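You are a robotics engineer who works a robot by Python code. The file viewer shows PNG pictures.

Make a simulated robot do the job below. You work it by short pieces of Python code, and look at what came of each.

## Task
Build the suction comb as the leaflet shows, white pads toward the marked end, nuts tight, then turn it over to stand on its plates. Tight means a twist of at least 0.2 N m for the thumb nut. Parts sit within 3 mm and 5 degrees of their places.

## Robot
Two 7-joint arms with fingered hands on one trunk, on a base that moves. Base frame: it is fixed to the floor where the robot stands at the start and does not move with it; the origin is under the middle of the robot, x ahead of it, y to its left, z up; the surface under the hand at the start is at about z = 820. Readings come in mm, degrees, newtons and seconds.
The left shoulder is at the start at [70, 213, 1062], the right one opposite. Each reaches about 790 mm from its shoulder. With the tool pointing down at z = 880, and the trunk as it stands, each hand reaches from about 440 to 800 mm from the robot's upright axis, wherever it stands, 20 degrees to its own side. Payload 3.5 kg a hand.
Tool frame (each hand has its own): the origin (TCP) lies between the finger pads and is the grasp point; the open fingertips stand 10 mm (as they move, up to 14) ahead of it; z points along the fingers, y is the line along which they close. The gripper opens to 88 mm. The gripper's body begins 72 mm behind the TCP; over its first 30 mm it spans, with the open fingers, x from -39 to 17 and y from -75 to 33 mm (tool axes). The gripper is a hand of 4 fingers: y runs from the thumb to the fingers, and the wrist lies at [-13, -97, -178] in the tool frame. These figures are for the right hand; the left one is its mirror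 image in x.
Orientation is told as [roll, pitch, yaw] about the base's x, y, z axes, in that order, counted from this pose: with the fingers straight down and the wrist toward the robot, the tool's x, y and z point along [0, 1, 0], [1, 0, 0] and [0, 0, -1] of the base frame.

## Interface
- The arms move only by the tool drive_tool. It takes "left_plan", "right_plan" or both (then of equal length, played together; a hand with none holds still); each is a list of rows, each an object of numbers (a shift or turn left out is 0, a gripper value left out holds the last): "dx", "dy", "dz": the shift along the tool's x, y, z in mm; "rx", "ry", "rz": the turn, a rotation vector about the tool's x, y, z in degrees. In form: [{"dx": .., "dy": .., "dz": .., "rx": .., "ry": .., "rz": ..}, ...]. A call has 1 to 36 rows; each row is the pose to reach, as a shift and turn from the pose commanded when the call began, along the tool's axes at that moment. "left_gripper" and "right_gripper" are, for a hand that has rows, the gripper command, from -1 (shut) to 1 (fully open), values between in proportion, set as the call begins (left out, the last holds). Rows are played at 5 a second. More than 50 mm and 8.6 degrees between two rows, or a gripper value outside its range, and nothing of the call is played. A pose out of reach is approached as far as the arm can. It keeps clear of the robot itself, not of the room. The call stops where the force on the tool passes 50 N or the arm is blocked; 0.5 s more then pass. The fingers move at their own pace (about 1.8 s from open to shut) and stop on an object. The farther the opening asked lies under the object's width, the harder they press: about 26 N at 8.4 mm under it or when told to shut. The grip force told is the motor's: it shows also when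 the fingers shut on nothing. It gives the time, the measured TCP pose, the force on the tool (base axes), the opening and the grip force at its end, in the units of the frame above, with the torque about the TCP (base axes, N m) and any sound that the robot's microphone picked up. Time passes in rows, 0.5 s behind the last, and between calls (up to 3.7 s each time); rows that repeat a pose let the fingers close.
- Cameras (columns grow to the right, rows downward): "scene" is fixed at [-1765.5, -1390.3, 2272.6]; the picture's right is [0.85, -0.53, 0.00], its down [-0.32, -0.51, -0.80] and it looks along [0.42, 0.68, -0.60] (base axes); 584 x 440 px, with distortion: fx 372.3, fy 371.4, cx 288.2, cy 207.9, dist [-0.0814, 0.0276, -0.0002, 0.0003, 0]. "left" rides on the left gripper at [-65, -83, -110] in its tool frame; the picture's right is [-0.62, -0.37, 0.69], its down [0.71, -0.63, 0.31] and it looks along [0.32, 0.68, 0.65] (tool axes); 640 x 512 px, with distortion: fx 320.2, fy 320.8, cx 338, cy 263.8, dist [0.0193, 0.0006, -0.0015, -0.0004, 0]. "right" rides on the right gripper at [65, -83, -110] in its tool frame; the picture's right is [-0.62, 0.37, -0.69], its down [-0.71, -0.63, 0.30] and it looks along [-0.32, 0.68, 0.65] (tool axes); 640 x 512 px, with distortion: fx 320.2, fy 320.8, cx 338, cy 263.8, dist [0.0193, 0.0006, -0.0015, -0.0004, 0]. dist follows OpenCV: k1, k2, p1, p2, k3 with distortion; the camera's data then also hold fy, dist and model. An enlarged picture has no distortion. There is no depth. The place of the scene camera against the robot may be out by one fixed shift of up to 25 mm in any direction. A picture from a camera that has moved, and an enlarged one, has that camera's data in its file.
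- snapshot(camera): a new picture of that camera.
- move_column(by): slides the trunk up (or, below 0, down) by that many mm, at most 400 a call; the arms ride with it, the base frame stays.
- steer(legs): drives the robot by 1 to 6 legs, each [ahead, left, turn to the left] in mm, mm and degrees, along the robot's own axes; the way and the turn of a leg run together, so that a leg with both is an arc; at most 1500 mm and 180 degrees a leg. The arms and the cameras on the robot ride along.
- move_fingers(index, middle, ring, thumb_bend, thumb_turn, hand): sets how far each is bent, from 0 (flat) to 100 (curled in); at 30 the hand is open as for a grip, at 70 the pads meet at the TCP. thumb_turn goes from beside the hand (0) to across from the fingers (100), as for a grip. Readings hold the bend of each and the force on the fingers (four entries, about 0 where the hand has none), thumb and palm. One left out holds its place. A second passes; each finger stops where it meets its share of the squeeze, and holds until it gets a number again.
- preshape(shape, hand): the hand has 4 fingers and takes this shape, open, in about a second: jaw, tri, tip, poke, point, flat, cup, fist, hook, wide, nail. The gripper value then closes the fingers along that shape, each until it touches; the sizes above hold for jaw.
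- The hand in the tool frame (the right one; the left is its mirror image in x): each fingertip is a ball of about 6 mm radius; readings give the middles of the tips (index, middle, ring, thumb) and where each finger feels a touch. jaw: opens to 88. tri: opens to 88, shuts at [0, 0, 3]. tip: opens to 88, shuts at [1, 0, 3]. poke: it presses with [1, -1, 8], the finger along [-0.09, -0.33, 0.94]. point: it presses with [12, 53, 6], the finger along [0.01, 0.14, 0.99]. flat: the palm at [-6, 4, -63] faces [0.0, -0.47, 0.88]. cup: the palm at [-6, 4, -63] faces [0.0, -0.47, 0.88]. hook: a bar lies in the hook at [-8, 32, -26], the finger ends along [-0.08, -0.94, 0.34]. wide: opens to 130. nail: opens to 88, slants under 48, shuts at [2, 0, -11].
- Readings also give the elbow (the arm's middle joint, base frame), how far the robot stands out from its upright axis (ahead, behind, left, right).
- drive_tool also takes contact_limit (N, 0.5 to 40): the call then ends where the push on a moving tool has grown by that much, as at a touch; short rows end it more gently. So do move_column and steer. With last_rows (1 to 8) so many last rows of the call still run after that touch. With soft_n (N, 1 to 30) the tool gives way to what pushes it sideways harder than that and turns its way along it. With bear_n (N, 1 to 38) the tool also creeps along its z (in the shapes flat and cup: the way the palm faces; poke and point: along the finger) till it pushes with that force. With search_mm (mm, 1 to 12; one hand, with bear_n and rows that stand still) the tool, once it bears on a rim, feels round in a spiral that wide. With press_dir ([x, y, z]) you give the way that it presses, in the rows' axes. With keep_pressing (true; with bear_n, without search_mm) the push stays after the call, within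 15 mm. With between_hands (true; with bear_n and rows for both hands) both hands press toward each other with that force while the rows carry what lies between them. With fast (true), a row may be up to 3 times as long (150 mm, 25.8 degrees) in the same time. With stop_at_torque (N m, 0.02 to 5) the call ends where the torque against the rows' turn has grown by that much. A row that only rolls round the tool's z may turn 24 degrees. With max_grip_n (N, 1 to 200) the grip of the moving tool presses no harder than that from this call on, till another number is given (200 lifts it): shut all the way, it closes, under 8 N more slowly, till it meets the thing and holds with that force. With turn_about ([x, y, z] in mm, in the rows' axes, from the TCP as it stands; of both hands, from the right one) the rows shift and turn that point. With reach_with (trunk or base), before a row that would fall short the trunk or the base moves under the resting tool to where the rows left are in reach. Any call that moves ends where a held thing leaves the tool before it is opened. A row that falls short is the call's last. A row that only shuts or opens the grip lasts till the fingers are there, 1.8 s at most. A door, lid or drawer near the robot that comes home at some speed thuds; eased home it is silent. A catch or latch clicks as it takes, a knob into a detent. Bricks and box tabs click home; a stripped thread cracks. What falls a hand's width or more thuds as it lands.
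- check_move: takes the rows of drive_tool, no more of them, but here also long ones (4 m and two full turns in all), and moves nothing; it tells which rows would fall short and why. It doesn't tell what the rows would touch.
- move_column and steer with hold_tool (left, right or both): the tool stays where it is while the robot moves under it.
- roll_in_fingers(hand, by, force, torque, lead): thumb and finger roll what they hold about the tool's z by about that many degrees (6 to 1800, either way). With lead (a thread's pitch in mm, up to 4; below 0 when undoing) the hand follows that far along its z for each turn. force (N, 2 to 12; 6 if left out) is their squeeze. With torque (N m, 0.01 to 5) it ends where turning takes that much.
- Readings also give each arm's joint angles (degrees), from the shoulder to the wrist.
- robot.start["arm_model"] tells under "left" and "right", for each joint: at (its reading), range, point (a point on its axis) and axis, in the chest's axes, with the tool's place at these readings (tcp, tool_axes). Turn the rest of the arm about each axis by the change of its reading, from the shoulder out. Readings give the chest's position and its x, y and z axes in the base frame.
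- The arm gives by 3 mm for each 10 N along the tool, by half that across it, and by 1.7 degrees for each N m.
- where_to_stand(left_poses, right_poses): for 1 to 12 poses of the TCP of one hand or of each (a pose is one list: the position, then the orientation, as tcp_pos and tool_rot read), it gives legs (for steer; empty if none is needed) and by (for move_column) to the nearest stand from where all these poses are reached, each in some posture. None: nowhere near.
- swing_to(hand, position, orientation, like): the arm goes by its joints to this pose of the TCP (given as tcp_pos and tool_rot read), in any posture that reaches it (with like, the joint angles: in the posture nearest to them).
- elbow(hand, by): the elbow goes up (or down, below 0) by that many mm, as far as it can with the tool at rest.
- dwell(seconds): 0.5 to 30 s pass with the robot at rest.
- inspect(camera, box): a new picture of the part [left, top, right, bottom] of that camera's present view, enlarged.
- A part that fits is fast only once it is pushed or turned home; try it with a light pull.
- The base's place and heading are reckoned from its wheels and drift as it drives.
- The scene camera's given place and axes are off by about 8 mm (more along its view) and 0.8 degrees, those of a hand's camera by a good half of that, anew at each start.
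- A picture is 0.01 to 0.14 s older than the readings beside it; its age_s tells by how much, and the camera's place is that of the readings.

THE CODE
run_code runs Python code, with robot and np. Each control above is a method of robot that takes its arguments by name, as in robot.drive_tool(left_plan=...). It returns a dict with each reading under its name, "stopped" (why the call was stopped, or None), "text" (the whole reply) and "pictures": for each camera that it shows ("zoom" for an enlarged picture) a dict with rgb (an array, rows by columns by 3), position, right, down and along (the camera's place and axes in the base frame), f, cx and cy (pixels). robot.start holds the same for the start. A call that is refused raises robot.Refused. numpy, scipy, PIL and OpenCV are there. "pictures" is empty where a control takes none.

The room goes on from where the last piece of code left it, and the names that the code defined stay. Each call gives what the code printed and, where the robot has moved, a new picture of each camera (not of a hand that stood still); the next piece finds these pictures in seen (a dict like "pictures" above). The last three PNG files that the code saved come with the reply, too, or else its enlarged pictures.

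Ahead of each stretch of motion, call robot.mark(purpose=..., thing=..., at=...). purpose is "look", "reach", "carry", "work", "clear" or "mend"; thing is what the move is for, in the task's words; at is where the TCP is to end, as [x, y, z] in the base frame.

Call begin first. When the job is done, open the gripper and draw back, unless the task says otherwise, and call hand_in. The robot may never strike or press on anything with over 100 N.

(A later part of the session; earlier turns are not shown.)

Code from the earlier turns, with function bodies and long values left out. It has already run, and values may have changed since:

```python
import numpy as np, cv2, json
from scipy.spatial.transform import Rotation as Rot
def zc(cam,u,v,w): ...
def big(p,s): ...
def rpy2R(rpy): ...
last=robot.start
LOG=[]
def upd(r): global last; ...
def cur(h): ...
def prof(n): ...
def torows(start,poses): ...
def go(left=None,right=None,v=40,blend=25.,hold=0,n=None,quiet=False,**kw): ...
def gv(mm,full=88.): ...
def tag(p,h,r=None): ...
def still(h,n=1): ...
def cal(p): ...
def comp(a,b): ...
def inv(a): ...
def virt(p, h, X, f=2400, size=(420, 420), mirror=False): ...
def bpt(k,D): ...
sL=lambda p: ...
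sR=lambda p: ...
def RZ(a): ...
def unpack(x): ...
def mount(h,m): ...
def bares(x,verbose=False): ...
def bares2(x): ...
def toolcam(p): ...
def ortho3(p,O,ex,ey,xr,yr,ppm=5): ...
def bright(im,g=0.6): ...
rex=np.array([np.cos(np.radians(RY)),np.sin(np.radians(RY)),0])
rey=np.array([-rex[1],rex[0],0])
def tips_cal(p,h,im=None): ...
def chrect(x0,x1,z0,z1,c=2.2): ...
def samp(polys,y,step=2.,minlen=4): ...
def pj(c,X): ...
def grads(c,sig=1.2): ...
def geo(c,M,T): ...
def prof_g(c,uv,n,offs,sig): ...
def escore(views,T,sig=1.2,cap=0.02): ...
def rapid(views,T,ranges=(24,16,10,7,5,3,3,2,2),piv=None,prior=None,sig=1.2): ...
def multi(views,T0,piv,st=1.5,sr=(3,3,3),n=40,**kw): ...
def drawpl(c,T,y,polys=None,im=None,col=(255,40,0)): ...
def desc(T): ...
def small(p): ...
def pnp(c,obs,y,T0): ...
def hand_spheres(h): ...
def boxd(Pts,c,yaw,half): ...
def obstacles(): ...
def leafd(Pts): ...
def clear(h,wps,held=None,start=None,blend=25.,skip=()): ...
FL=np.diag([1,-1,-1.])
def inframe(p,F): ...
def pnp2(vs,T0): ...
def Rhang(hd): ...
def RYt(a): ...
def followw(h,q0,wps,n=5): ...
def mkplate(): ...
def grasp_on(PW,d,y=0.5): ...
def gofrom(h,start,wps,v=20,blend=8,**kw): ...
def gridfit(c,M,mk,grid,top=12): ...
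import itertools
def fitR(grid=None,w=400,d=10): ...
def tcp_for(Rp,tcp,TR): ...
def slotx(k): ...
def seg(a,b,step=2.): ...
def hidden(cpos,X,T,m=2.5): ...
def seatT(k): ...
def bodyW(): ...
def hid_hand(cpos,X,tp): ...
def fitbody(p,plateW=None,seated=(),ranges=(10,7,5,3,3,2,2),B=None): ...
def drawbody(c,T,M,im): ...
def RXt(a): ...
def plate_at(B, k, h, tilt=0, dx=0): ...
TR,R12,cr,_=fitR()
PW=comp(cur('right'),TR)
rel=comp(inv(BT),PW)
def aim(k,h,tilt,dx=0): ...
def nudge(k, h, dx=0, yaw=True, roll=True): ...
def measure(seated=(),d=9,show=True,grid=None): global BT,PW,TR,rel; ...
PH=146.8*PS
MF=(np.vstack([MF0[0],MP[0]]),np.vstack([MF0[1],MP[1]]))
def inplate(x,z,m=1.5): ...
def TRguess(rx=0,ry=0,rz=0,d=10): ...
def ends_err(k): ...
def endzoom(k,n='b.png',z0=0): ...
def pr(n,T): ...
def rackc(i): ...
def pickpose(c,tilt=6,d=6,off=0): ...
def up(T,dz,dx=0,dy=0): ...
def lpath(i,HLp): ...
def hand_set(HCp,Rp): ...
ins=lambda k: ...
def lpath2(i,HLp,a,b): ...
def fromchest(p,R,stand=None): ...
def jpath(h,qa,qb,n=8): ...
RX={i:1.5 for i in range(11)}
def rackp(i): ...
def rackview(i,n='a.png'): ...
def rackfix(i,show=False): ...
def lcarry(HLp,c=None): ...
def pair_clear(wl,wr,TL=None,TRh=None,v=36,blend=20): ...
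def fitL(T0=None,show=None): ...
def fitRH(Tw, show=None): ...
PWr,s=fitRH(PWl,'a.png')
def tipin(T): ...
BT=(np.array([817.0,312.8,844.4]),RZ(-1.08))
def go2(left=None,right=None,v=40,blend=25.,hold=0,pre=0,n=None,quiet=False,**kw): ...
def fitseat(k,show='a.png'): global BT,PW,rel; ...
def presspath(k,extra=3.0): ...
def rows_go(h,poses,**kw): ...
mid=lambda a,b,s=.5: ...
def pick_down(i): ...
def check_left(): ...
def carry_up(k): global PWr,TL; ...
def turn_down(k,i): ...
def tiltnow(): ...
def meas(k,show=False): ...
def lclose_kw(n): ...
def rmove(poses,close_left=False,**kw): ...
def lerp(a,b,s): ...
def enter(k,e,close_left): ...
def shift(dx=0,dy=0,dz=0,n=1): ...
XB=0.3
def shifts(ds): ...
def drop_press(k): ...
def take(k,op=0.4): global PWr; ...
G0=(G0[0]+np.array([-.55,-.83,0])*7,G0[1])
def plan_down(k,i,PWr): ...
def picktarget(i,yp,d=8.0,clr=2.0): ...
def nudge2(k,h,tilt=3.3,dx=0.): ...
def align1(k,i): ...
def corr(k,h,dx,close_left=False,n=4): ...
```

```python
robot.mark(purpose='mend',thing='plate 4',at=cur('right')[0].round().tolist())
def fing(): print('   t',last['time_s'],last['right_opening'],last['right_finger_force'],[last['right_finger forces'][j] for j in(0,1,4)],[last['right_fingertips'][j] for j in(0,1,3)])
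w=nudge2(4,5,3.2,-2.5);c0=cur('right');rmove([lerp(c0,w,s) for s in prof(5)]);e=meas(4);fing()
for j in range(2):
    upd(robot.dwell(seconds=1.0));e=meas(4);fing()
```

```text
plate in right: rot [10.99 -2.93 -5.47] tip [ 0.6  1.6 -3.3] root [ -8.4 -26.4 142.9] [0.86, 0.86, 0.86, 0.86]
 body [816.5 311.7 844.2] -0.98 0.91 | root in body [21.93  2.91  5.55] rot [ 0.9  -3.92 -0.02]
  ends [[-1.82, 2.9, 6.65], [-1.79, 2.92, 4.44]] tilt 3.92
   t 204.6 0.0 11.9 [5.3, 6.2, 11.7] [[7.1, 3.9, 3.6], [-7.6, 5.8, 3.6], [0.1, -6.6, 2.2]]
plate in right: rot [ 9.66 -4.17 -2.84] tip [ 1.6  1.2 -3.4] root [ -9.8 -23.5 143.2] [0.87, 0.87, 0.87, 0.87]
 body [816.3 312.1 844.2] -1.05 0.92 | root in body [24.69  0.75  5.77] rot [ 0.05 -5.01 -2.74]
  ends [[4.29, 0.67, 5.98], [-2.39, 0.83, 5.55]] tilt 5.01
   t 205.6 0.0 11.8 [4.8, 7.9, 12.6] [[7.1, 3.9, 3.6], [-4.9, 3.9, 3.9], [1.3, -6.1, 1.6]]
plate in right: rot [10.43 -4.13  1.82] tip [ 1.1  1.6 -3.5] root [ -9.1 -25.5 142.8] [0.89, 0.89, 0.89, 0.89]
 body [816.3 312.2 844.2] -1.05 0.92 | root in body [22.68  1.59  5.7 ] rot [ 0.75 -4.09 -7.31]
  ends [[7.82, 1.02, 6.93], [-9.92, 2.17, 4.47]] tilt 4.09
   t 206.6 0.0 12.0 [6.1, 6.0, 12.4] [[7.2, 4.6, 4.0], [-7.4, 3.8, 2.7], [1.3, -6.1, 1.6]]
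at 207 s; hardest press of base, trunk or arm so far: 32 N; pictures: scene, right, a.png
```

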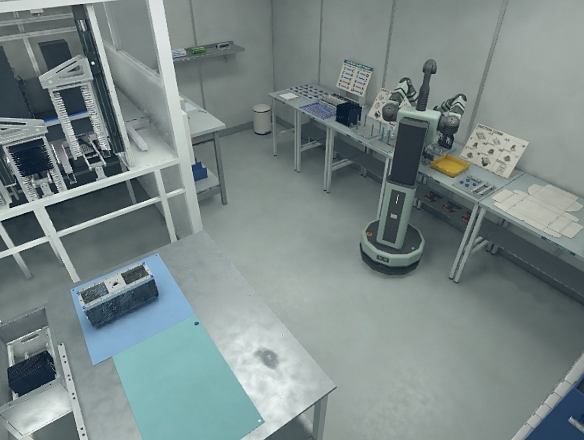

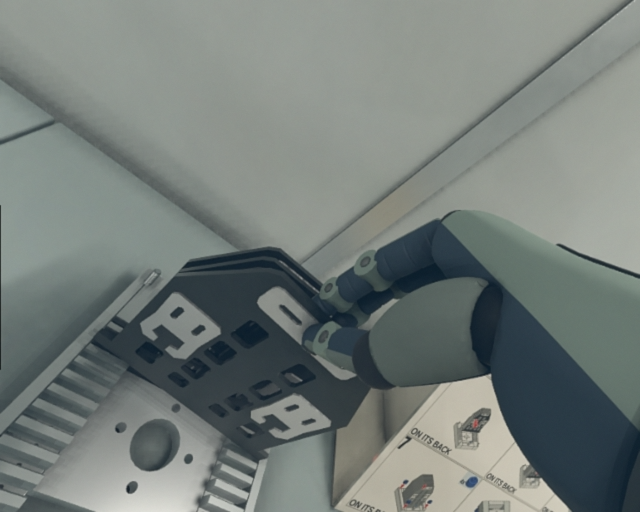

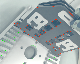

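```python
def quickTR():
    global TR
    p=tag(big(zc('right',265,345,400),2),'right');c=toolcam(p);w=Rot.from_matrix(TR[1]@FL).as_rotvec(degrees=True)
    T,sc=gridfit(c,MF,TRguess,list(itertools.product(w[0]+np.arange(-3,3.1,1.5),w[1]+np.arange(-3,3.1,1.5),w[2]+np.arange(-8,8.1,4),[6.7])),top=5)
    TR=T;return Rot.from_matrix(T[1]@FL).as_rotvec(degrees=True),sc[0]
for j in range(7):
    upd(robot.dwell(seconds=0.5));w,s=quickTR();print(w.round(2),s,end='');fing()
```

```text
[11.69 -4.71  4.61] 0.88   t 207.1 0.0 11.8 [5.9, 5.6, 11.5] [[7.2, 4.6, 4.0], [-7.0, 3.8, 3.3], [1.3, -6.1, 1.6]]
[11.8  -4.84  4.96] 0.89   t 207.6 0.0 12.2 [5.7, 6.1, 11.9] [[7.6, 5.3, 3.4], [-5.8, 3.4, 3.2], [1.1, -5.3, 2.3]]
[11.48 -3.88  3.65] 0.89   t 208.1 0.0 12.6 [6.0, 4.6, 10.6] [[8.1, 6.1, 4.6], [-9.3, 5.1, 3.9], [1.0, -5.4, 2.1]]
[10.92 -3.1   2.9 ] 0.89   t 208.6 0.0 11.7 [5.8, 6.3, 12.1] [[9.0, 5.6, 4.8], [-6.1, 4.3, 4.6], [0.4, -6.1, 2.5]]
[10.48 -4.19  1.43] 0.89   t 209.1 0.0 11.9 [5.3, 6.9, 12.3] [[8.1, 4.7, 3.8], [-5.4, 4.8, 3.7], [1.0, -5.0, 1.8]]
[10.57 -2.69  1.84] 0.89   t 209.6 0.0 12.3 [5.5, 5.9, 11.4] [[8.0, 5.3, 4.1], [-7.8, 5.5, 3.5], [0.5, -4.9, 1.9]]
[10.76 -3.53  2.42] 0.88   t 210.1 0.0 12.6 [5.5, 6.9, 12.4] [[8.0, 5.3, 4.1], [-7.4, 4.0, 3.9], [0.5, -4.9, 1.9]]
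at 210 s; hardest press of base, trunk or arm so far: 32 N; pictures: scene, 518_zoom.png, 520_zoom.png, 522_zoom.png
```

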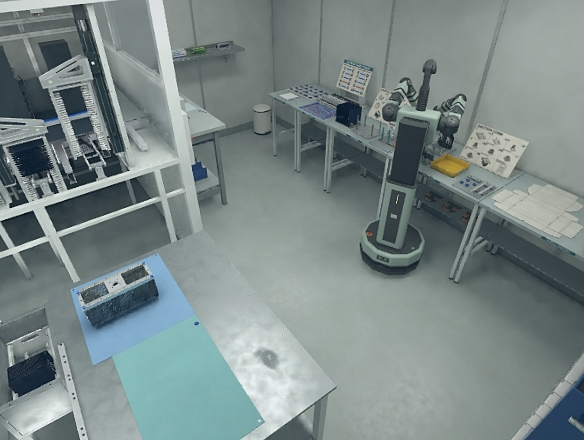

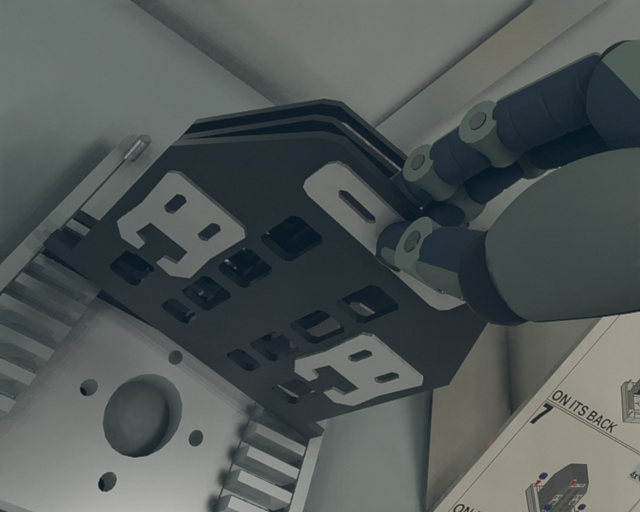

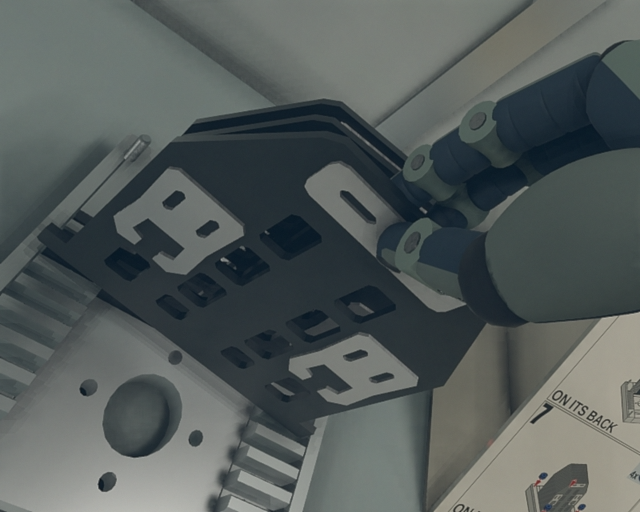

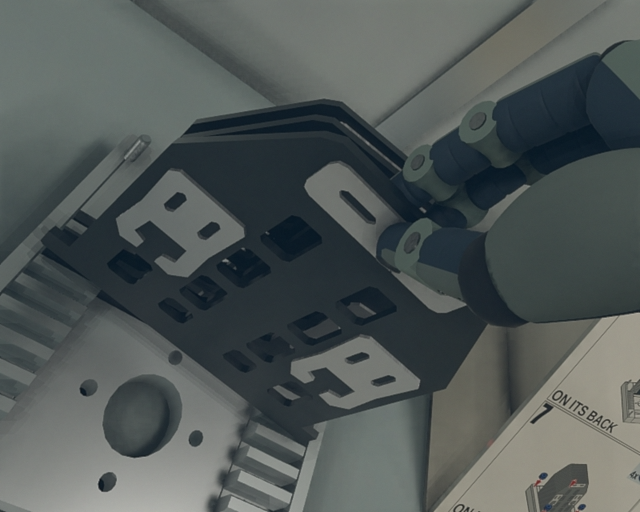

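```python
e=meas(4)
w=nudge2(4,6,3.4,-3.0);c0=cur('right');rmove([lerp(c0,w,s) for s in prof(5)],max_grip_n=7)
for j in range(4):
    w,s=quickTR();print(w.round(2),s,end='');fing()
    if j<3: upd(robot.dwell(seconds=0.5))
e=meas(4)
```

```text
plate in right: rot [10.77 -3.52  2.42] tip [ 1.2  1.9 -3.2] root [ -7.3 -26.1 143. ] [0.88, 0.88, 0.88, 0.88]
 body [816.3 312.2 844.1] -1.05 0.91 | root in body [22.39  3.56  5.47] rot [ 1.44 -3.77 -7.81]
  ends [[8.1, 2.89, 7.54], [-10.79, 4.23, 3.41]] tilt 3.77
[ 8.55 -4.88  1.01] 0.9   t 211.5 0.0 7.1 [3.7, 3.3, 7.2] [[8.0, 5.3, 4.1], [-8.2, 4.8, 3.3], [0.7, -6.0, 2.4]]
[ 8.86 -3.45 -0.17] 0.89   t 212.0 0.0 7.3 [3.7, 3.1, 7.0] [[8.0, 5.3, 4.1], [-8.3, 4.4, 4.4], [1.2, -5.6, 3.2]]
[ 8.8  -3.48 -0.17] 0.89   t 212.5 0.0 7.0 [3.6, 3.2, 7.1] [[8.0, 5.3, 4.1], [-8.3, 4.4, 4.4], [1.2, -5.6, 3.2]]
[ 8.83 -3.46 -0.17] 0.88   t 213.0 0.0 7.5 [3.7, 3.2, 7.0] [[8.0, 5.3, 4.1], [-8.3, 4.4, 4.4], [1.2, -5.6, 3.2]]
plate in right: rot [ 8.83 -3.47 -0.16] tip [ 1.   1.3 -2.9] root [ -8.  -21.5 144.2] [0.88, 0.88, 0.88, 0.88]
 body [817.4 312.9 844.2] -1.08 0.93 | root in body [25.85 -0.94  5.66] rot [-0.1  -5.94  2.37]
  ends [[-0.77, -1.0, 5.38], [4.99, -0.88, 5.93]] tilt 5.94
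at 213 s; hardest press of base, trunk or arm so far: 32 N; pictures: scene, right, a.png
```

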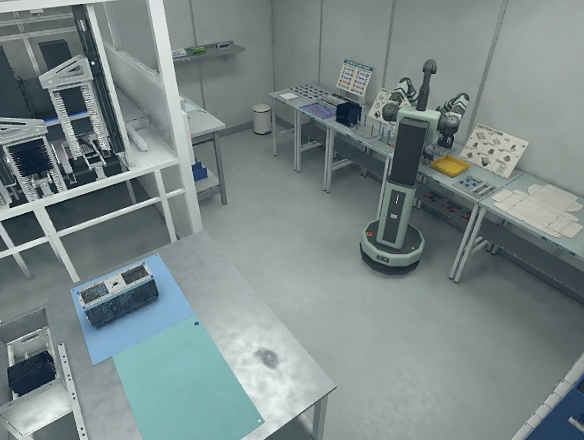

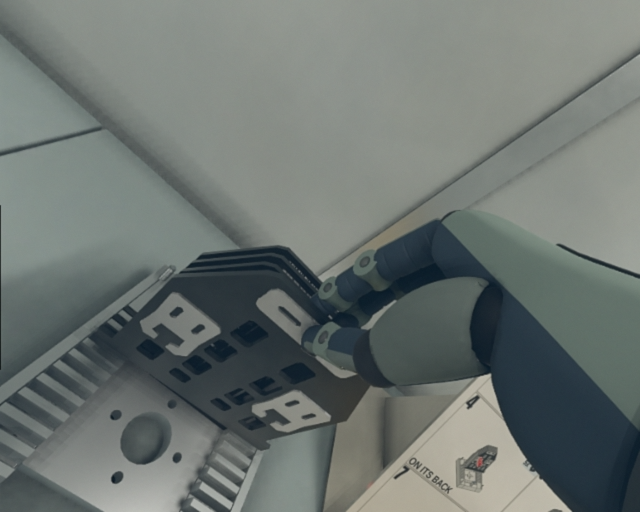

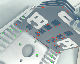

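```python
def approach(k,e,maxit=4):
    for it in range(maxit+1):
        ex=e[:,0]-XB
        if np.abs(ex).max()<1.3 and abs(ex[0]-ex[1])<1.3 and abs(e[:,1].mean())<1.8 and e[:,2].max()<4.2 and abs(e[0,2]-e[1,2])<1.6 and 2<tiltnow()<5.2: break
        assert it<maxit and e[:,2].min()>0.3
        h=float(np.clip(rel[0][2]-.6,2.0,2.8));w=nudge2(k,h,tiltnow() if 2.4<tiltnow()<4.6 else 3.5,XB-0.2);c0=cur('right')
        big_=np.degrees(Rot.from_matrix(w[1].T@c0[1]).magnitude())>1.2 or np.linalg.norm(w[0]-c0[0])>4
        rmove([lerp(c0,w,s) for s in prof(4 if big_ else 2)]);e=meas(k)
    dx=-ex.mean();h=rel[0][2];lo=e[:,2].min()
    a=nudge(k,h-max(0.1,lo-1.2),XB);b=nudge(k,-2.6,XB)
    rmove([a,lerp(a,b,.2),lerp(a,b,.6),b]);e=meas(k);return e
e=approach(4,e);endzoom(4)
```

```text
plate in right: rot [ 8.47 -3.33 -0.25] tip [ 1.   1.3 -3. ] root [ -7.7 -20.7 144.4] [0.89, 0.89, 0.89, 0.89]
 body [816.5 313.9 844. ] -1.18 0.92 | root in body [24.32 -0.71  2.63] rot [ 0.13 -4.    0.1 ]
  ends [[0.46, -0.71, 2.78], [0.72, -0.71, 2.48]] tilt 4.0
plate in right: rot [ 8.44 -3.58 -0.27] tip [ 1.   1.3 -2.9] root [ -8.4 -20.6 144.3] [0.88, 0.88, 0.88, 0.88]
 body [816.2 314.3 844.6] -1.19 0.92 | root in body [23.65  0.16 -1.92] rot [-0.14 -3.93  0.1 ]
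  ends [[-0.2, 0.16, -2.09], [0.03, 0.16, -1.75]] tilt 3.93
at 215 s; hardest press of base, trunk or arm so far: 32 N; pictures: scene, right, a.png, b.png
```

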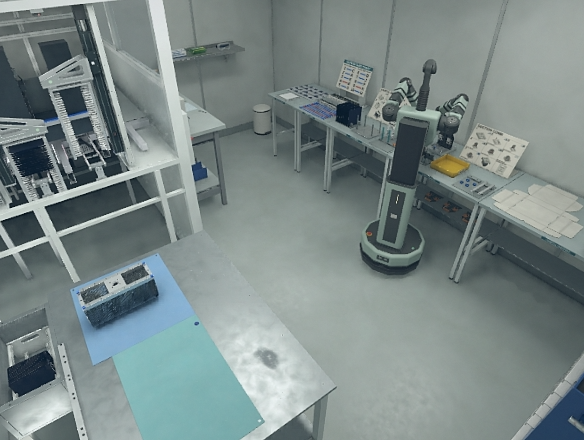

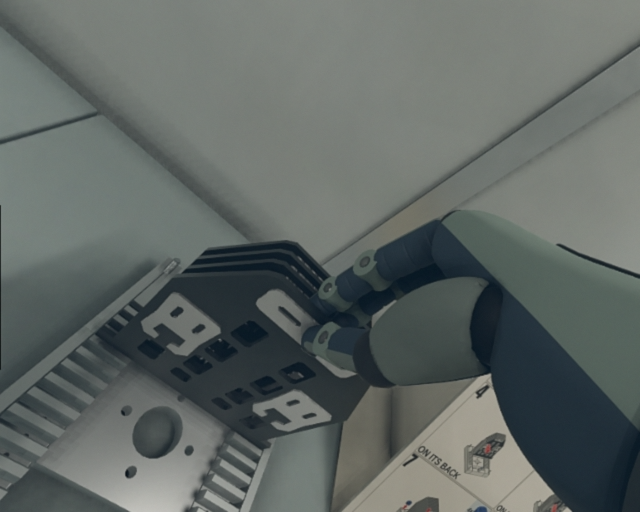

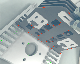

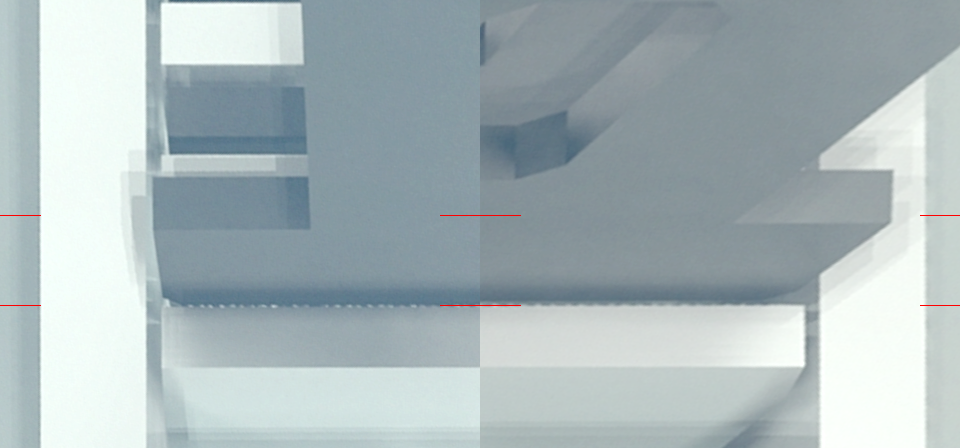

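```python
def drop_press(k,close_left=False):
    assert ends_err(k)[:,2].max()<-1.2
    robot.mark(purpose='work',thing='plate %d'%k,at=(cur('right')[0]+[-2,0,0]).round().tolist())
    t,R=cur('right');dx=max(0,2.6*(tiltnow()-2.6));pl={'right_plan':torows((t,R),[(t+[dx*.5,0,0],R),(t+[dx,0,.8],R)])}
    if close_left: pl.update(lclose_kw(2))
    r=upd(robot.drive_tool(**pl,right_gripper=gv(8)));print('release',r.get('heard'),r.get('right_touch'),r['right_opening'])
    h,tl=fitseat(k,None);assert h<-6.5 and abs(rel[0][0]-slotx(k))<1.6
    snap='heard' in r
    if not snap:
        w=presspath(k)
        r=rows_go('right',[w[0],w[1],w[2],mid(w[2],w[3],.35),mid(w[2],w[3],.7),w[3]],contact_limit=6);snap='heard' in r
    h,tl=fitseat(k);assert snap and h<-11.8 and abs(tl)<.7
    return h
drop_press(4);check_left()
NB=4;NR=7;carry_up(5)
```

```text
release None None 0.0
seat 4 dx 0.06 y -0.23 h -11.29 rot [0.25 0.13 0.14] 0.88 0.98 body [817.  313.3 845.2] -1.14
t 218.1 stopped: None 
  right [832.9, 314.0, 984.8] [3.4, -12.5, -1.6] F [-0.4, -0.1, 2.1] T [-0.02, 0.01, 0.02] op 7.6 gf 0.1 q [111, 5, 41, 89, 59, 26, 24]
  >> ['hardest press of base, trunk or arm so far: 32 N']
seat 4 dx 0.43 y -0.30 h -11.43 rot [ 0.15 -1.81  0.12] 0.86 0.97 body [817.3 313.5 844.3] -1.15
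Traceback (most recent call last):
  File "code145", line 14, in <module>
    drop_press(4);check_left()
    ~~~~~~~~~~^^^
  File "code145", line 12, in drop_press
    h,tl=fitseat(k);assert snap and h<-11.8 and abs(tl)<.7
                           ^^^^^^^^^^^^^^^^^^^^^^^^^^^^^^^
AssertionError
at 218 s; hardest press of base, trunk or arm so far: 32 N; pictures: scene, right, a.png
```

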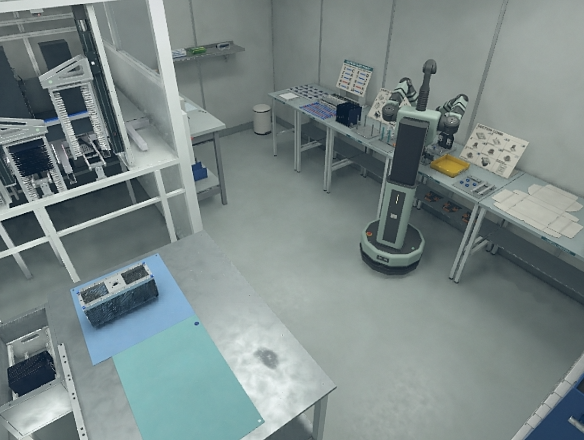

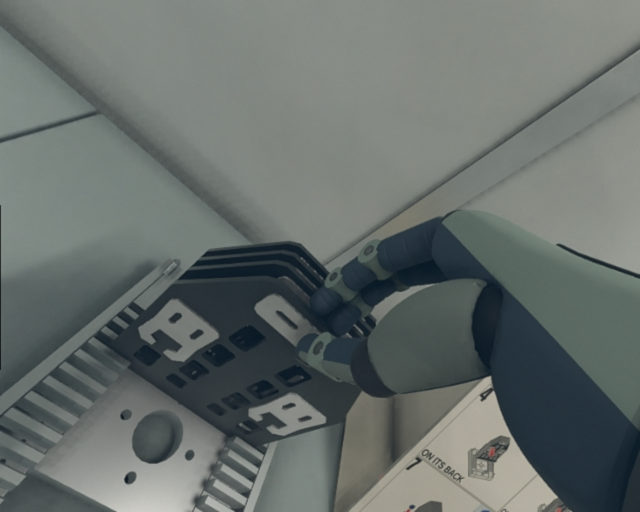

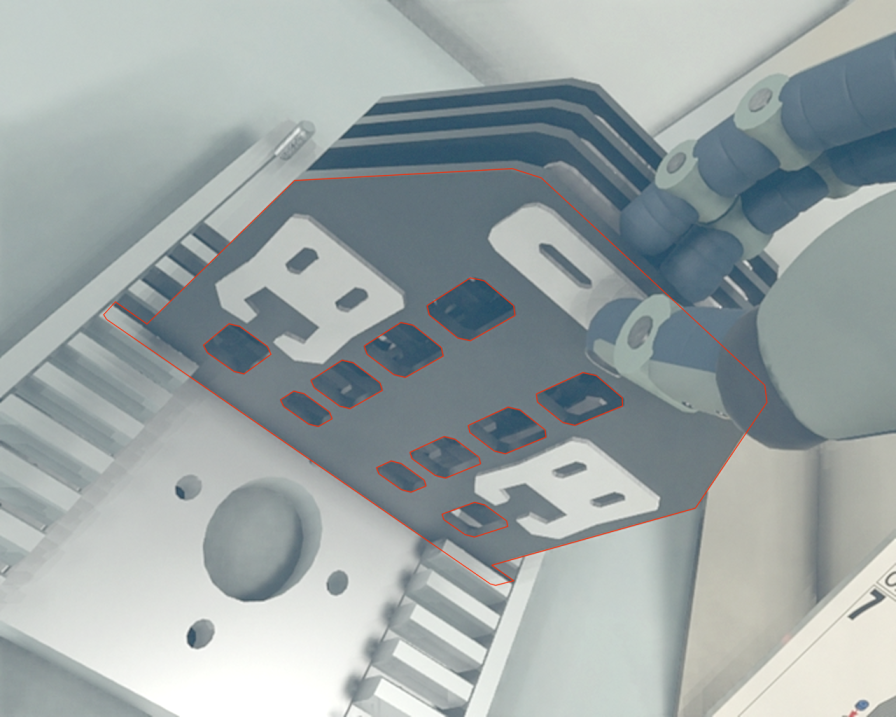

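```python
def press(k):
    w=presspath(k)
    r=rows_go('right',[w[0],w[1],w[2],mid(w[2],w[3],.35),mid(w[2],w[3],.7),w[3]],contact_limit=6);return 'heard' in r
def drop_press(k,close_left=False):
    assert ends_err(k)[:,2].max()<-1.2
    robot.mark(purpose='work',thing='plate %d'%k,at=(cur('right')[0]+[-2,0,0]).round().tolist())
    t,R=cur('right');dx=max(0,2.6*(tiltnow()-2.8));pl={'right_plan':torows((t,R),[(t+[dx*.5,0,0],R),(t+[dx,0,.8],R)])}
    if close_left: pl.update(**still('left',2),left_gripper=-1)
    r=upd(robot.drive_tool(**pl,right_gripper=gv(8),max_grip_n=12));print('release',r.get('heard'),r.get('right_touch'),r['right_opening'])
    snap='heard' in r
    if r['right_opening']<6: r=upd(robot.dwell(seconds=0.5));snap|='heard' in r
    assert r['right_opening']>6
    h,tl=fitseat(k,None);assert h<-6.5 and abs(rel[0][0]-slotx(k))<1.6
    if not snap: snap=press(k)
    h,tl=fitseat(k);assert snap and h<-11.8 and abs(tl)<.7
    return h
robot.mark(purpose='work',thing='plate 4',at=[826,314,986])
print(press(4));fitseat(4)
```

```text
t 219.7 stopped: None 
  right [831.6, 315.3, 985.4] [3.4, -12.4, -1.6] F [0.4, -0.6, 0.7] T [-0.01, 0.0, 0.01] op 7.7 gf 0.1 q [111, 5, 41, 89, 59, 25, 25]
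  >> ['hardest press of base, trunk or arm so far: 32 N']
False
seat 4 dx 0.35 y -0.06 h -11.18 rot [ 0.19 -1.95  0.14] 0.86 0.97 body [816.8 313.3 844.8] -1.17
at 220 s; hardest press of base, trunk or arm so far: 32 N; pictures: scene, a.png
```

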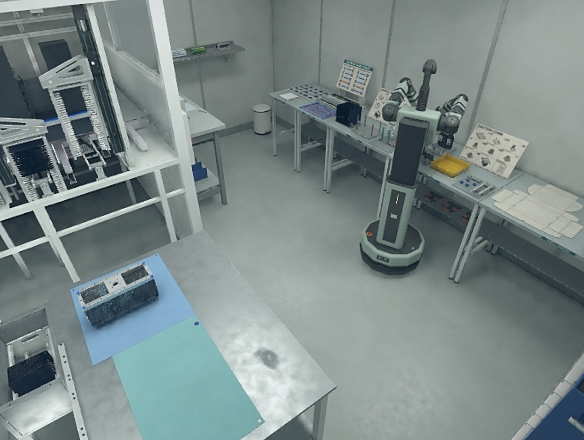

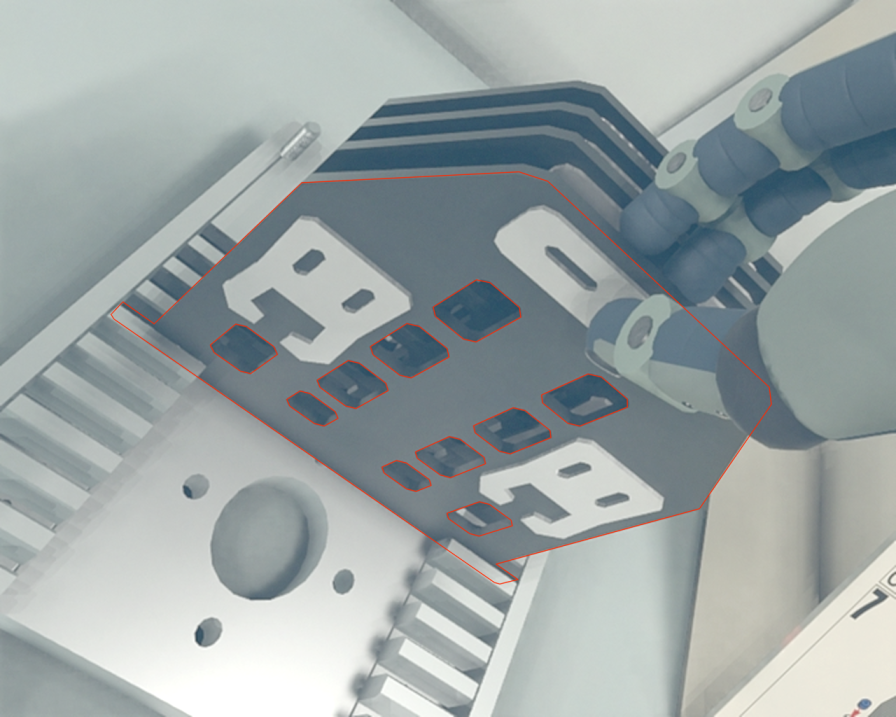

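```python
def fballs():
    t,R=cur('right');op=last['right_opening'];y=op/2+4.9
    return [t+R@np.array([sx*7.2,y,2.9]) for sx in(1,-1)]
def press(k,off=-0.8,drag=0.35,lim=6):
    t,R=cur('right');f=fballs();lo=min(f,key=lambda x:x[2]);o=t-lo
    top=PW[0]+PW[1]@[0,0,PH];top=top+PW[1][:,0]*((lo[1]-top[1])/PW[1][1,0]);H=comp(BT,seatT(k));home=H[0]+H[1]@[0,0,PH];home=home+H[1][:,0]*((lo[1]-home[1])/H[1][1,0])
    zA=max(t[2],top[2]+9+o[2]);B=top+[off,0,9]+o;C=top+[off,0,5.5]+o;D=np.array([C[0]+drag*(home[0]-top[0]),C[1],home[2]+1.5+o[2]])
    ps=[np.array([t[0],t[1],zA]),B,B+[0,0,-1],C]+[C+(D-C)*s for s in(.35,.7,1)]
    r=rows_go('right',[(p,R) for p in ps],contact_limit=lim);print(r.get('right_touch'),r['right_finger forces']);return 'heard' in r
print(last['right_fingertips']);robot.mark(purpose='mend',thing='plate 4',at=[826,314,986])
print(press(4));fitseat(4)
```

```text
[[7.2, 9.5, 3.0], [-8.0, 10.1, 3.4], [-21.0, -5.7, -47.4], [-0.5, -10.9, 3.7]]
t 221.8 stopped: None 
  right [825.8, 314.8, 983.2] [3.3, -12.5, -1.5] F [-1.4, -0.1, 1.4] T [-0.01, -0.02, 0.0] op 7.4 gf 0.0 q [110, 5, 42, 90, 61, 27, 25]
  >> ['hardest press of base, trunk or arm so far: 32 N']
[None, [-6.7, 19.4, 4.1], None, None] [0.1, 0.8, 0.0, 0.0, 0.0, 0.0]
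False
seat 4 dx 0.36 y 0.00 h -11.30 rot [0.06 2.47 0.1 ] 0.83 0.98 body [816.9 312.7 843.8] -1.03
at 222 s; hardest press of base, trunk or arm so far: 32 N; pictures: scene, right, a.png
```

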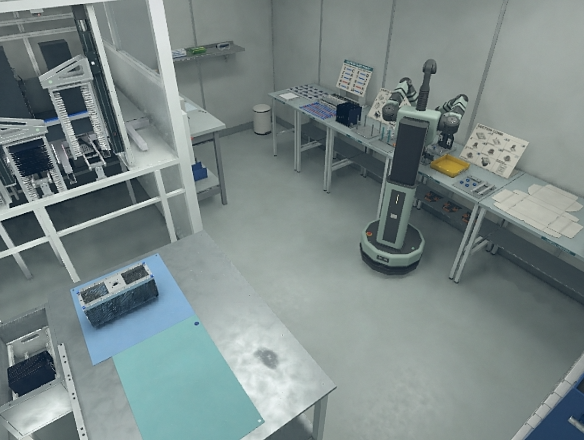

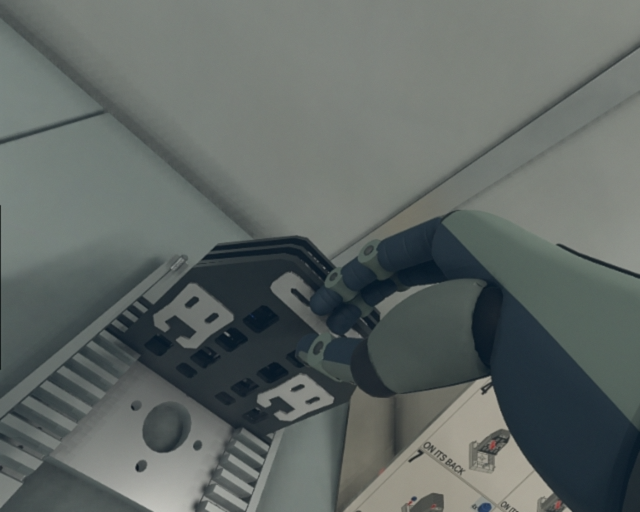

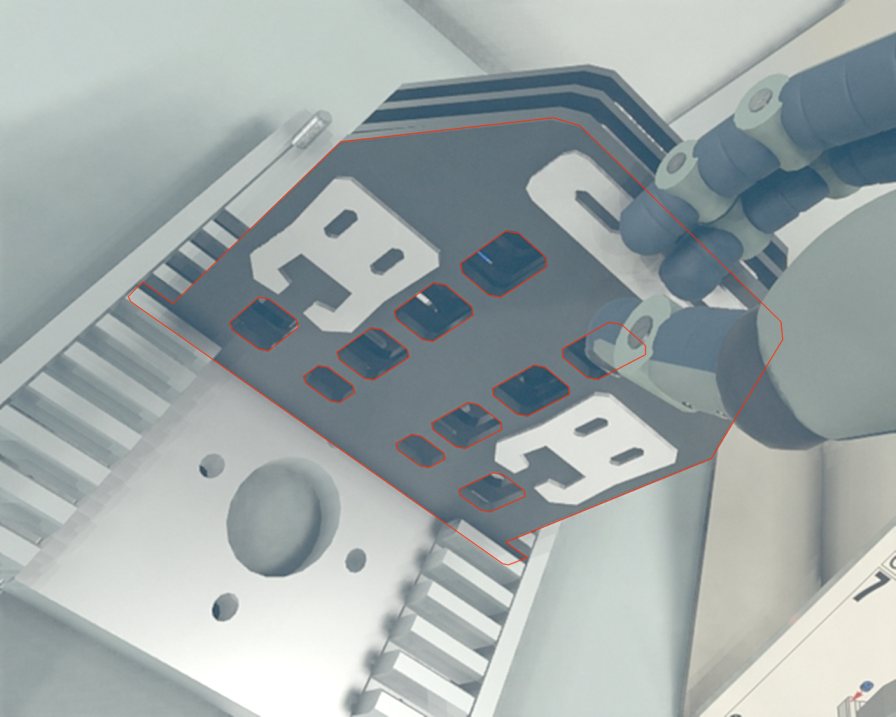

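```python
def thumb_press(k,off=-2.0,lim=6,op=19):
    t,R=cur('right');o=-(R@np.array([0.3,-(op/2+6),2.0]))
    top=PW[0]+PW[1]@[0,0,PH];ty=(t-o)[1];top=top+PW[1][:,0]*((ty-top[1])/PW[1][1,0])
    zA=max(t[2],top[2]+8.5+o[2]);B=top+[off,0,8.5]+o;C=top+[off,0,5.5]+o;D=C+[0,0,-5]
    A=np.array([t[0],t[1],zA]);ps=[A,(A+B)/2,B,C]+[C+(D-C)*s for s in(.35,.7,1)]
    r=rows_go('right',[(p,R) for p in ps],contact_limit=lim,right_gripper=gv(op),max_grip_n=12);print(r.get('right_touch'),r['right_finger forces']);return 'heard' in r
print(thumb_press(4));fitseat(4)
```

```text
t 224.9 stopped: stopped in row 7 (right hand): the force on the tool changed by as much as was asked; the commanded pose now lies on the row's line, as far along as the tool got HEARD snap
  right [859.8, 316.1, 994.3] [3.4, -12.3, -1.5] F [-2.1, -0.1, 1.7] T [0.0, 0.11, 0.0] op 20.1 gf 0.0 q [110, 6, 40, 83, 56, 23, 18]
  >> ['hardest press of base, trunk or arm so far: 32 N']
[None, None, None, [-2.4, -19.9, 9.2]] [0.0, 0.1, 0.0, 0.0, 4.5, 0.1]
True
seat 4 dx 0.36 y -0.06 h -12.34 rot [0.11 1.26 0.11] 0.89 0.98 body [817.  312.8 843.6] -1.06
at 225 s; hardest press of base, trunk or arm so far: 32 N; pictures: scene, right, a.png
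```

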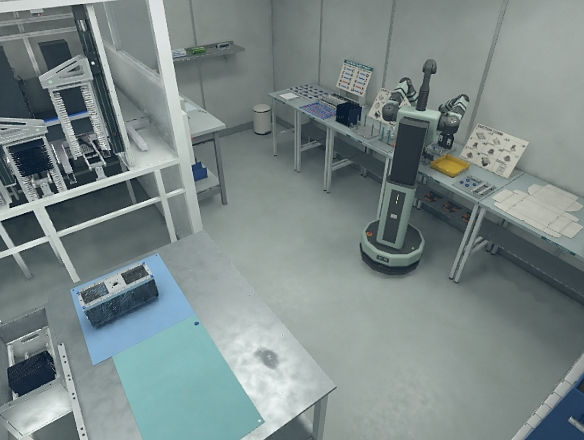

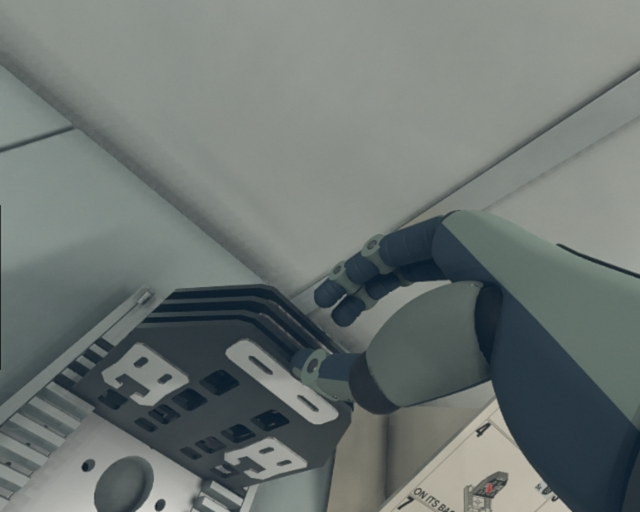

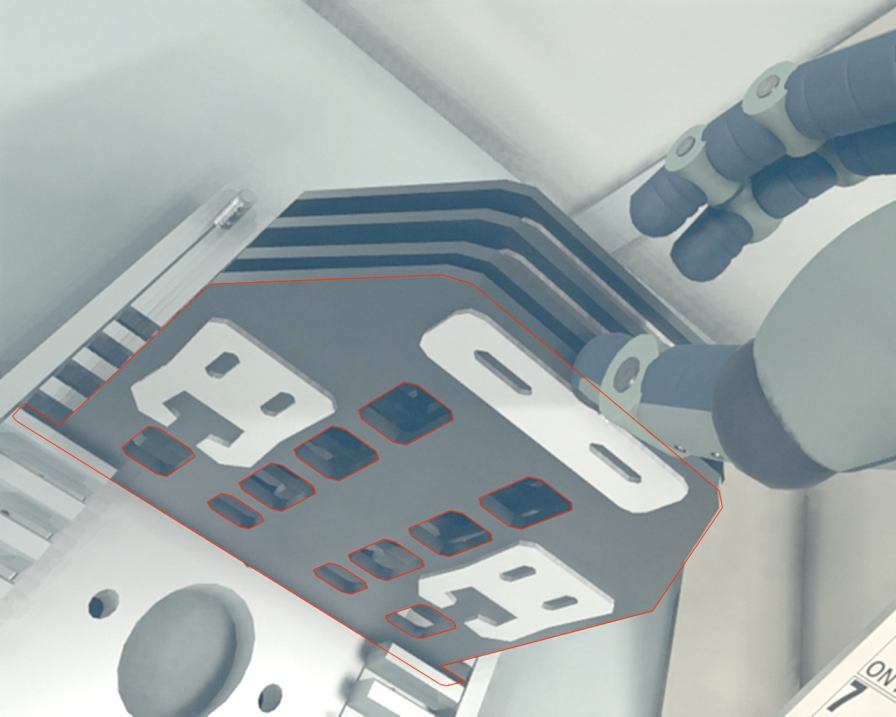

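```python
def take(k):
    global PWr
    Gk=grasp_on(PWr,9.3,-1.0);Gk=(Gk[0],Gk[1]@RXt(-4));assert np.linalg.norm(Gk[0]-G0[0])<30
    robot.mark(purpose='reach',thing='plate %d'%k,at=Gk[0].round().tolist())
    go(right=[(Gk[0]+PWr[1][:,2]*18,Gk[1]),Gk],v=16,blend=8,quiet=True)
    PWr,s=fitRH(PWr);assert s>.7;e=tipin(PWr)-[0,0.8,-5.2]
    if abs(e[2])>1.7 or abs(e[1])>4.5 or abs(e[0])>7:
        t,R=cur('right');go(right=[(t+R@e,R)],n=1,right_gripper=gv(14),quiet=True);PWr,s=fitRH(PWr);e=tipin(PWr)-[0,0.8,-5.2]
        assert abs(e[2])<2 and abs(e[1])<4.5
    r=upd(robot.drive_tool(**still('right',1),right_gripper=-1,max_grip_n=11.5));f=r['right_finger forces'];print('right forces',f,r['right_opening'],r['right_finger_force'])
    PWr,s=fitRH(PWr,'a.png');assert tipin(PWr)[2]<-2.5 and f[0]>2.5 and f[1]>2.5 and f[4]>6.5
check_left();NB=4;NR=7;carry_up(5);take(5)
```

```text
left forces [5.9, 5.6, 0.0, 0.1, 11.0, 0.0] op 0.7
pair 27
left forces [5.7, 4.8, 0.0, 0.0, 10.7, 0.0] op 1.5
plate in left: rot [14.6 -9.1 -6.5] root [ 1.3  3.3 -4.7] tip [-24.2 -32.8 137.8] [0.87, 0.87, 0.87, 0.87]
tip in right tool [ 8.1  7.3 45.8] vs left cam [ 8.1  4.5 44.5] rot [ 6.3 -2.7  2.2] [0.85, 0.85, 0.85, 0.85]
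tip in right tool [ 0.9 -2.8 -5. ] vs left cam [-0.  -2.4 -4.3] rot [ 3.5  0.  -1.2] [0.84, 0.84, 0.84, 0.84]
right forces [1.4, 2.6, 0.0, 0.1, 4.2, 0.1] 0.0 11.4
tip in right tool [ 0.9  1.6 -4.3] vs left cam [ 0.9 -2.8 -4.9] rot [ 5.3  0.2 -2.2] [0.86, 0.86, 0.86, 0.86]
Traceback (most recent call last):
  File "code149", line 12, in <module>
    check_left();NB=4;NR=7;carry_up(5);take(5)
                                       ~~~~^^^
  File "code149", line 11, in take
    PWr,s=fitRH(PWr,'a.png');assert tipin(PWr)[2]<-2.5 and f[0]>2.5 and f[1]>2.5 and f[4]>6.5
                                    ^^^^^^^^^^^^^^^^^^^^^^^^^^^^^^^^^^^^^^^^^^^^^^^^^^^^^^^^^
AssertionError
at 234 s; hardest press of base, trunk or arm so far: 32 N; pictures: scene, right, left, a.png
```

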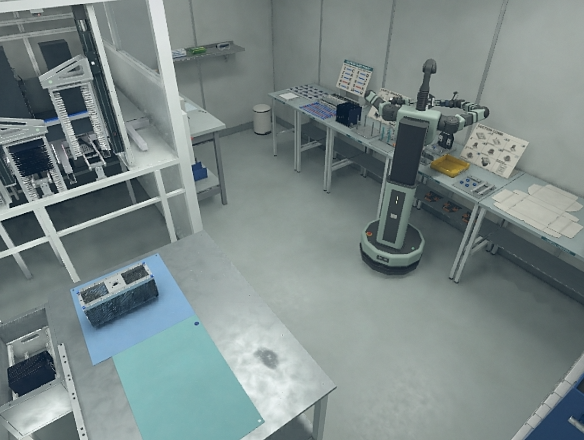

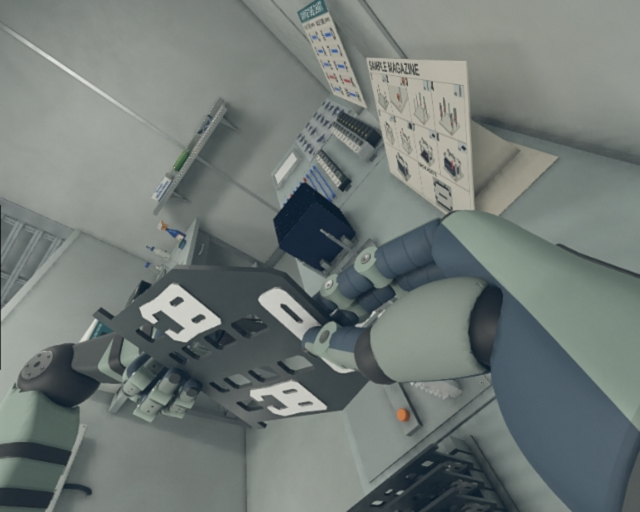

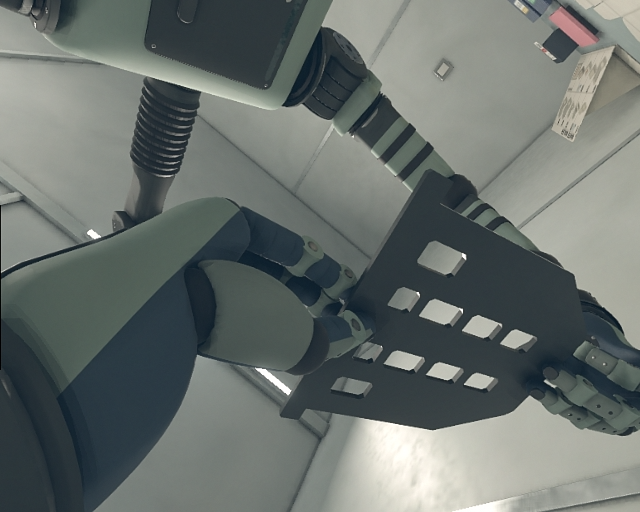

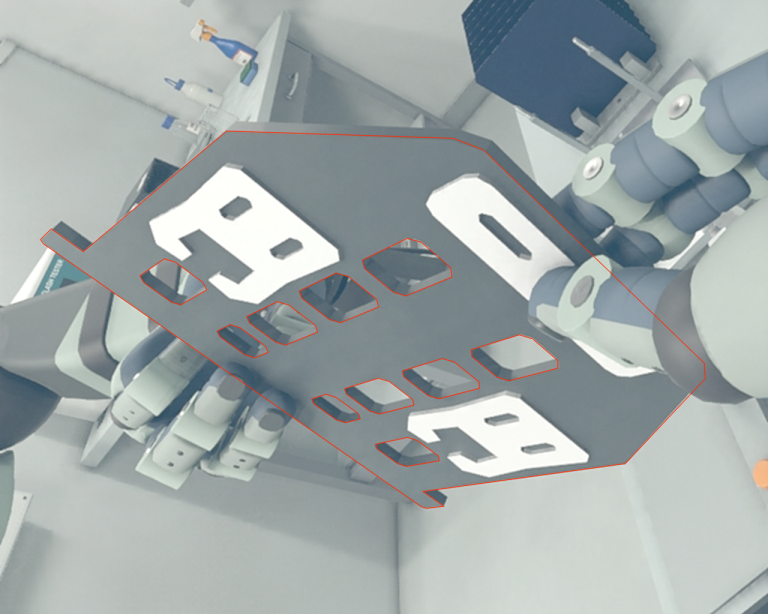

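```python
def wait_grip(h,fmin=8.8):
    for j in range(5):
        f=last[h+'_finger forces']
        if f[4]>fmin and min(f[0],f[1])>3: return
        upd(robot.dwell(seconds=0.5))
    raise RuntimeError('grip weak %s'%f)
def take(k):
    global PWr
    Gk=grasp_on(PWr,9.3,-0.5);Gk=(Gk[0],Gk[1]@RXt(-4));assert np.linalg.norm(Gk[0]-G0[0])<30
    robot.mark(purpose='reach',thing='plate %d'%k,at=Gk[0].round().tolist())
    go(right=[(Gk[0]+PWr[1][:,2]*18,Gk[1]),Gk],v=16,blend=8,quiet=True)
    PWr,s=fitRH(PWr);assert s>.7;e=tipin(PWr)-[0,0.8,-5.2]
    if abs(e[2])>1.7 or abs(e[1])>4.8 or abs(e[0])>7:
        t,R=cur('right');go(right=[(t+R@e,R)],n=1,right_gripper=gv(14),quiet=True);PWr,s=fitRH(PWr);e=tipin(PWr)-[0,0.8,-5.2]
        assert abs(e[2])<2 and abs(e[1])<4.8
    r=upd(robot.drive_tool(**still('right',1),right_gripper=-1,max_grip_n=11.5));wait_grip('right');print('right forces',last['right_finger forces'])
    PWr,s=fitRH(PWr,'a.png');assert tipin(PWr)[2]<-2.5
def plan_down(k,i,PWr):
    tp=tipin(PWr);Tn=comp(inv(cur('right')),PWr);w0=Rot.from_matrix(Tn[1]@FL).as_rotvec(degrees=True)
    Rm=Rot.from_rotvec([7.0,w0[1]-4.2,0],degrees=True).as_matrix()@FL
    TRe=(np.array([tp[0]+.5,0.8,tp[2]+.8])-Rm@[0,0,PH],Rm);B=bodyW()
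    fin=comp(plate_at(B,k,24,3.7,-14),inv(TRe));w1=comp(plate_at(B,k,65,3.7,-32),inv(TRe));t,R=cur('right')
    wr=[(t+PWr[1][:,2]*10,R),w1,fin]
    tl,Rl=cur('left');wl=[(tl-PWr[1][:,2]*28,Rl)]
    if i is not None:
        pk=pickpose(rackp(i)-rey*0.3,off=1.5);c=pk[0]
        wl+=[(np.array([c[0]+10,c[1]+.45*(466-c[1]),1150]),rpy2R([48,-8,-108])),up(pk,62,0,4),up(pk,22)]
    return wl,wr,TRe
def align1(k,i):
    wl=pick_down(i) if i is not None else None
    w=nudge2(k,7.5,3.4,-2.5)
    go(left=wl,right=[w],n=6,blend=0,hold=1,quiet=True,max_grip_n=7);assert not last['stopped']
    if wl: print('left z',last['left_tcp_pos'][2],last['left_finger forces'],last.get('left_touch'))
    e=meas(k);fing();return e
wait_grip('right');fing();PWr,s=fitRH(PWr)
turn_down(5,4);e=align1(5,4)
```

```text
t 234.0 0.0 11.9 [4.4, 6.5, 11.2] [[7.1, 6.0, 2.8], [-8.2, 5.7, 3.3], [-0.6, -5.2, 1.2]]
tip in right tool [ 0.4  2.4 -4.9] vs left cam [ 0.9  1.6 -4.6] rot [ 5.6  0.4 -1.1] [0.86, 0.86, 0.86, 0.86]
{('held', 'body'): (-4, 1.0, 0), ('held', 'stack'): (20, 1.0, 2), ('hand', 'stack'): (35, 1.0, 0)} 36
t 240.5 stopped: None 
  left [536.1, 309.5, 996.5] [0.4, 6.0, -86.8] F [0.5, -0.2, 0.4] T [0.01, 0.02, 0.04] op 12.0 gf 0.1 q [129, 2, 32, 116, -6, -20, -92]
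  right [807.1, 310.4, 1013.8] [4.1, -10.8, -1.6] F [-0.5, -0.8, 0.3] T [0.04, 0.01, -0.01] op 0.0 gf 11.5 q [120, 2, 37, 98, 57, 20, 32]
  >> ['hardest press of base, trunk or arm so far: 32 N']
plate in right: rot [ 3.8  -7.31  3.14] tip [ 2.3  1.9 -3.9] root [-16.4  -8.4 143.8] [0.89, 0.89, 0.89, 0.89]
 body [816.6 312.3 844.3] -1.19 0.96 | root in body [ 9.33 -8.24 25.87] rot [-2.92 -6.89 -3.7 ]
[[-0.19, -8.48, 22.59], [-9.63, -8.0, 29.15]]
rack plate y -0.38 ratio 1.44
left z 972.5 [0.0, 0.1, 0.1, 0.0, 0.1, 0.0] None
plate in right: rot [ 4.09 -6.88  4.16] tip [ 2.   2.  -3.5] root [-15.4  -9.2 144.3] [0.88, 0.88, 0.88, 0.88]
 body [817.6 312.4 843.9] -1.1 0.91 | root in body [10.53 -0.39  7.89] rot [-0.03 -3.1  -1.04]
  ends [[-2.44, -0.4, 7.89], [-4.97, -0.38, 7.89]] tilt 3.1
   t 242.6 0.0 6.7 [2.8, 4.8, 7.7] [[7.9, 6.9, 2.9], [-7.3, 5.9, 3.6], [-0.1, -4.4, 3.7]]
at 243 s; hardest press of base, trunk or arm so far: 32 N; pictures: scene, right, left, a.png
```

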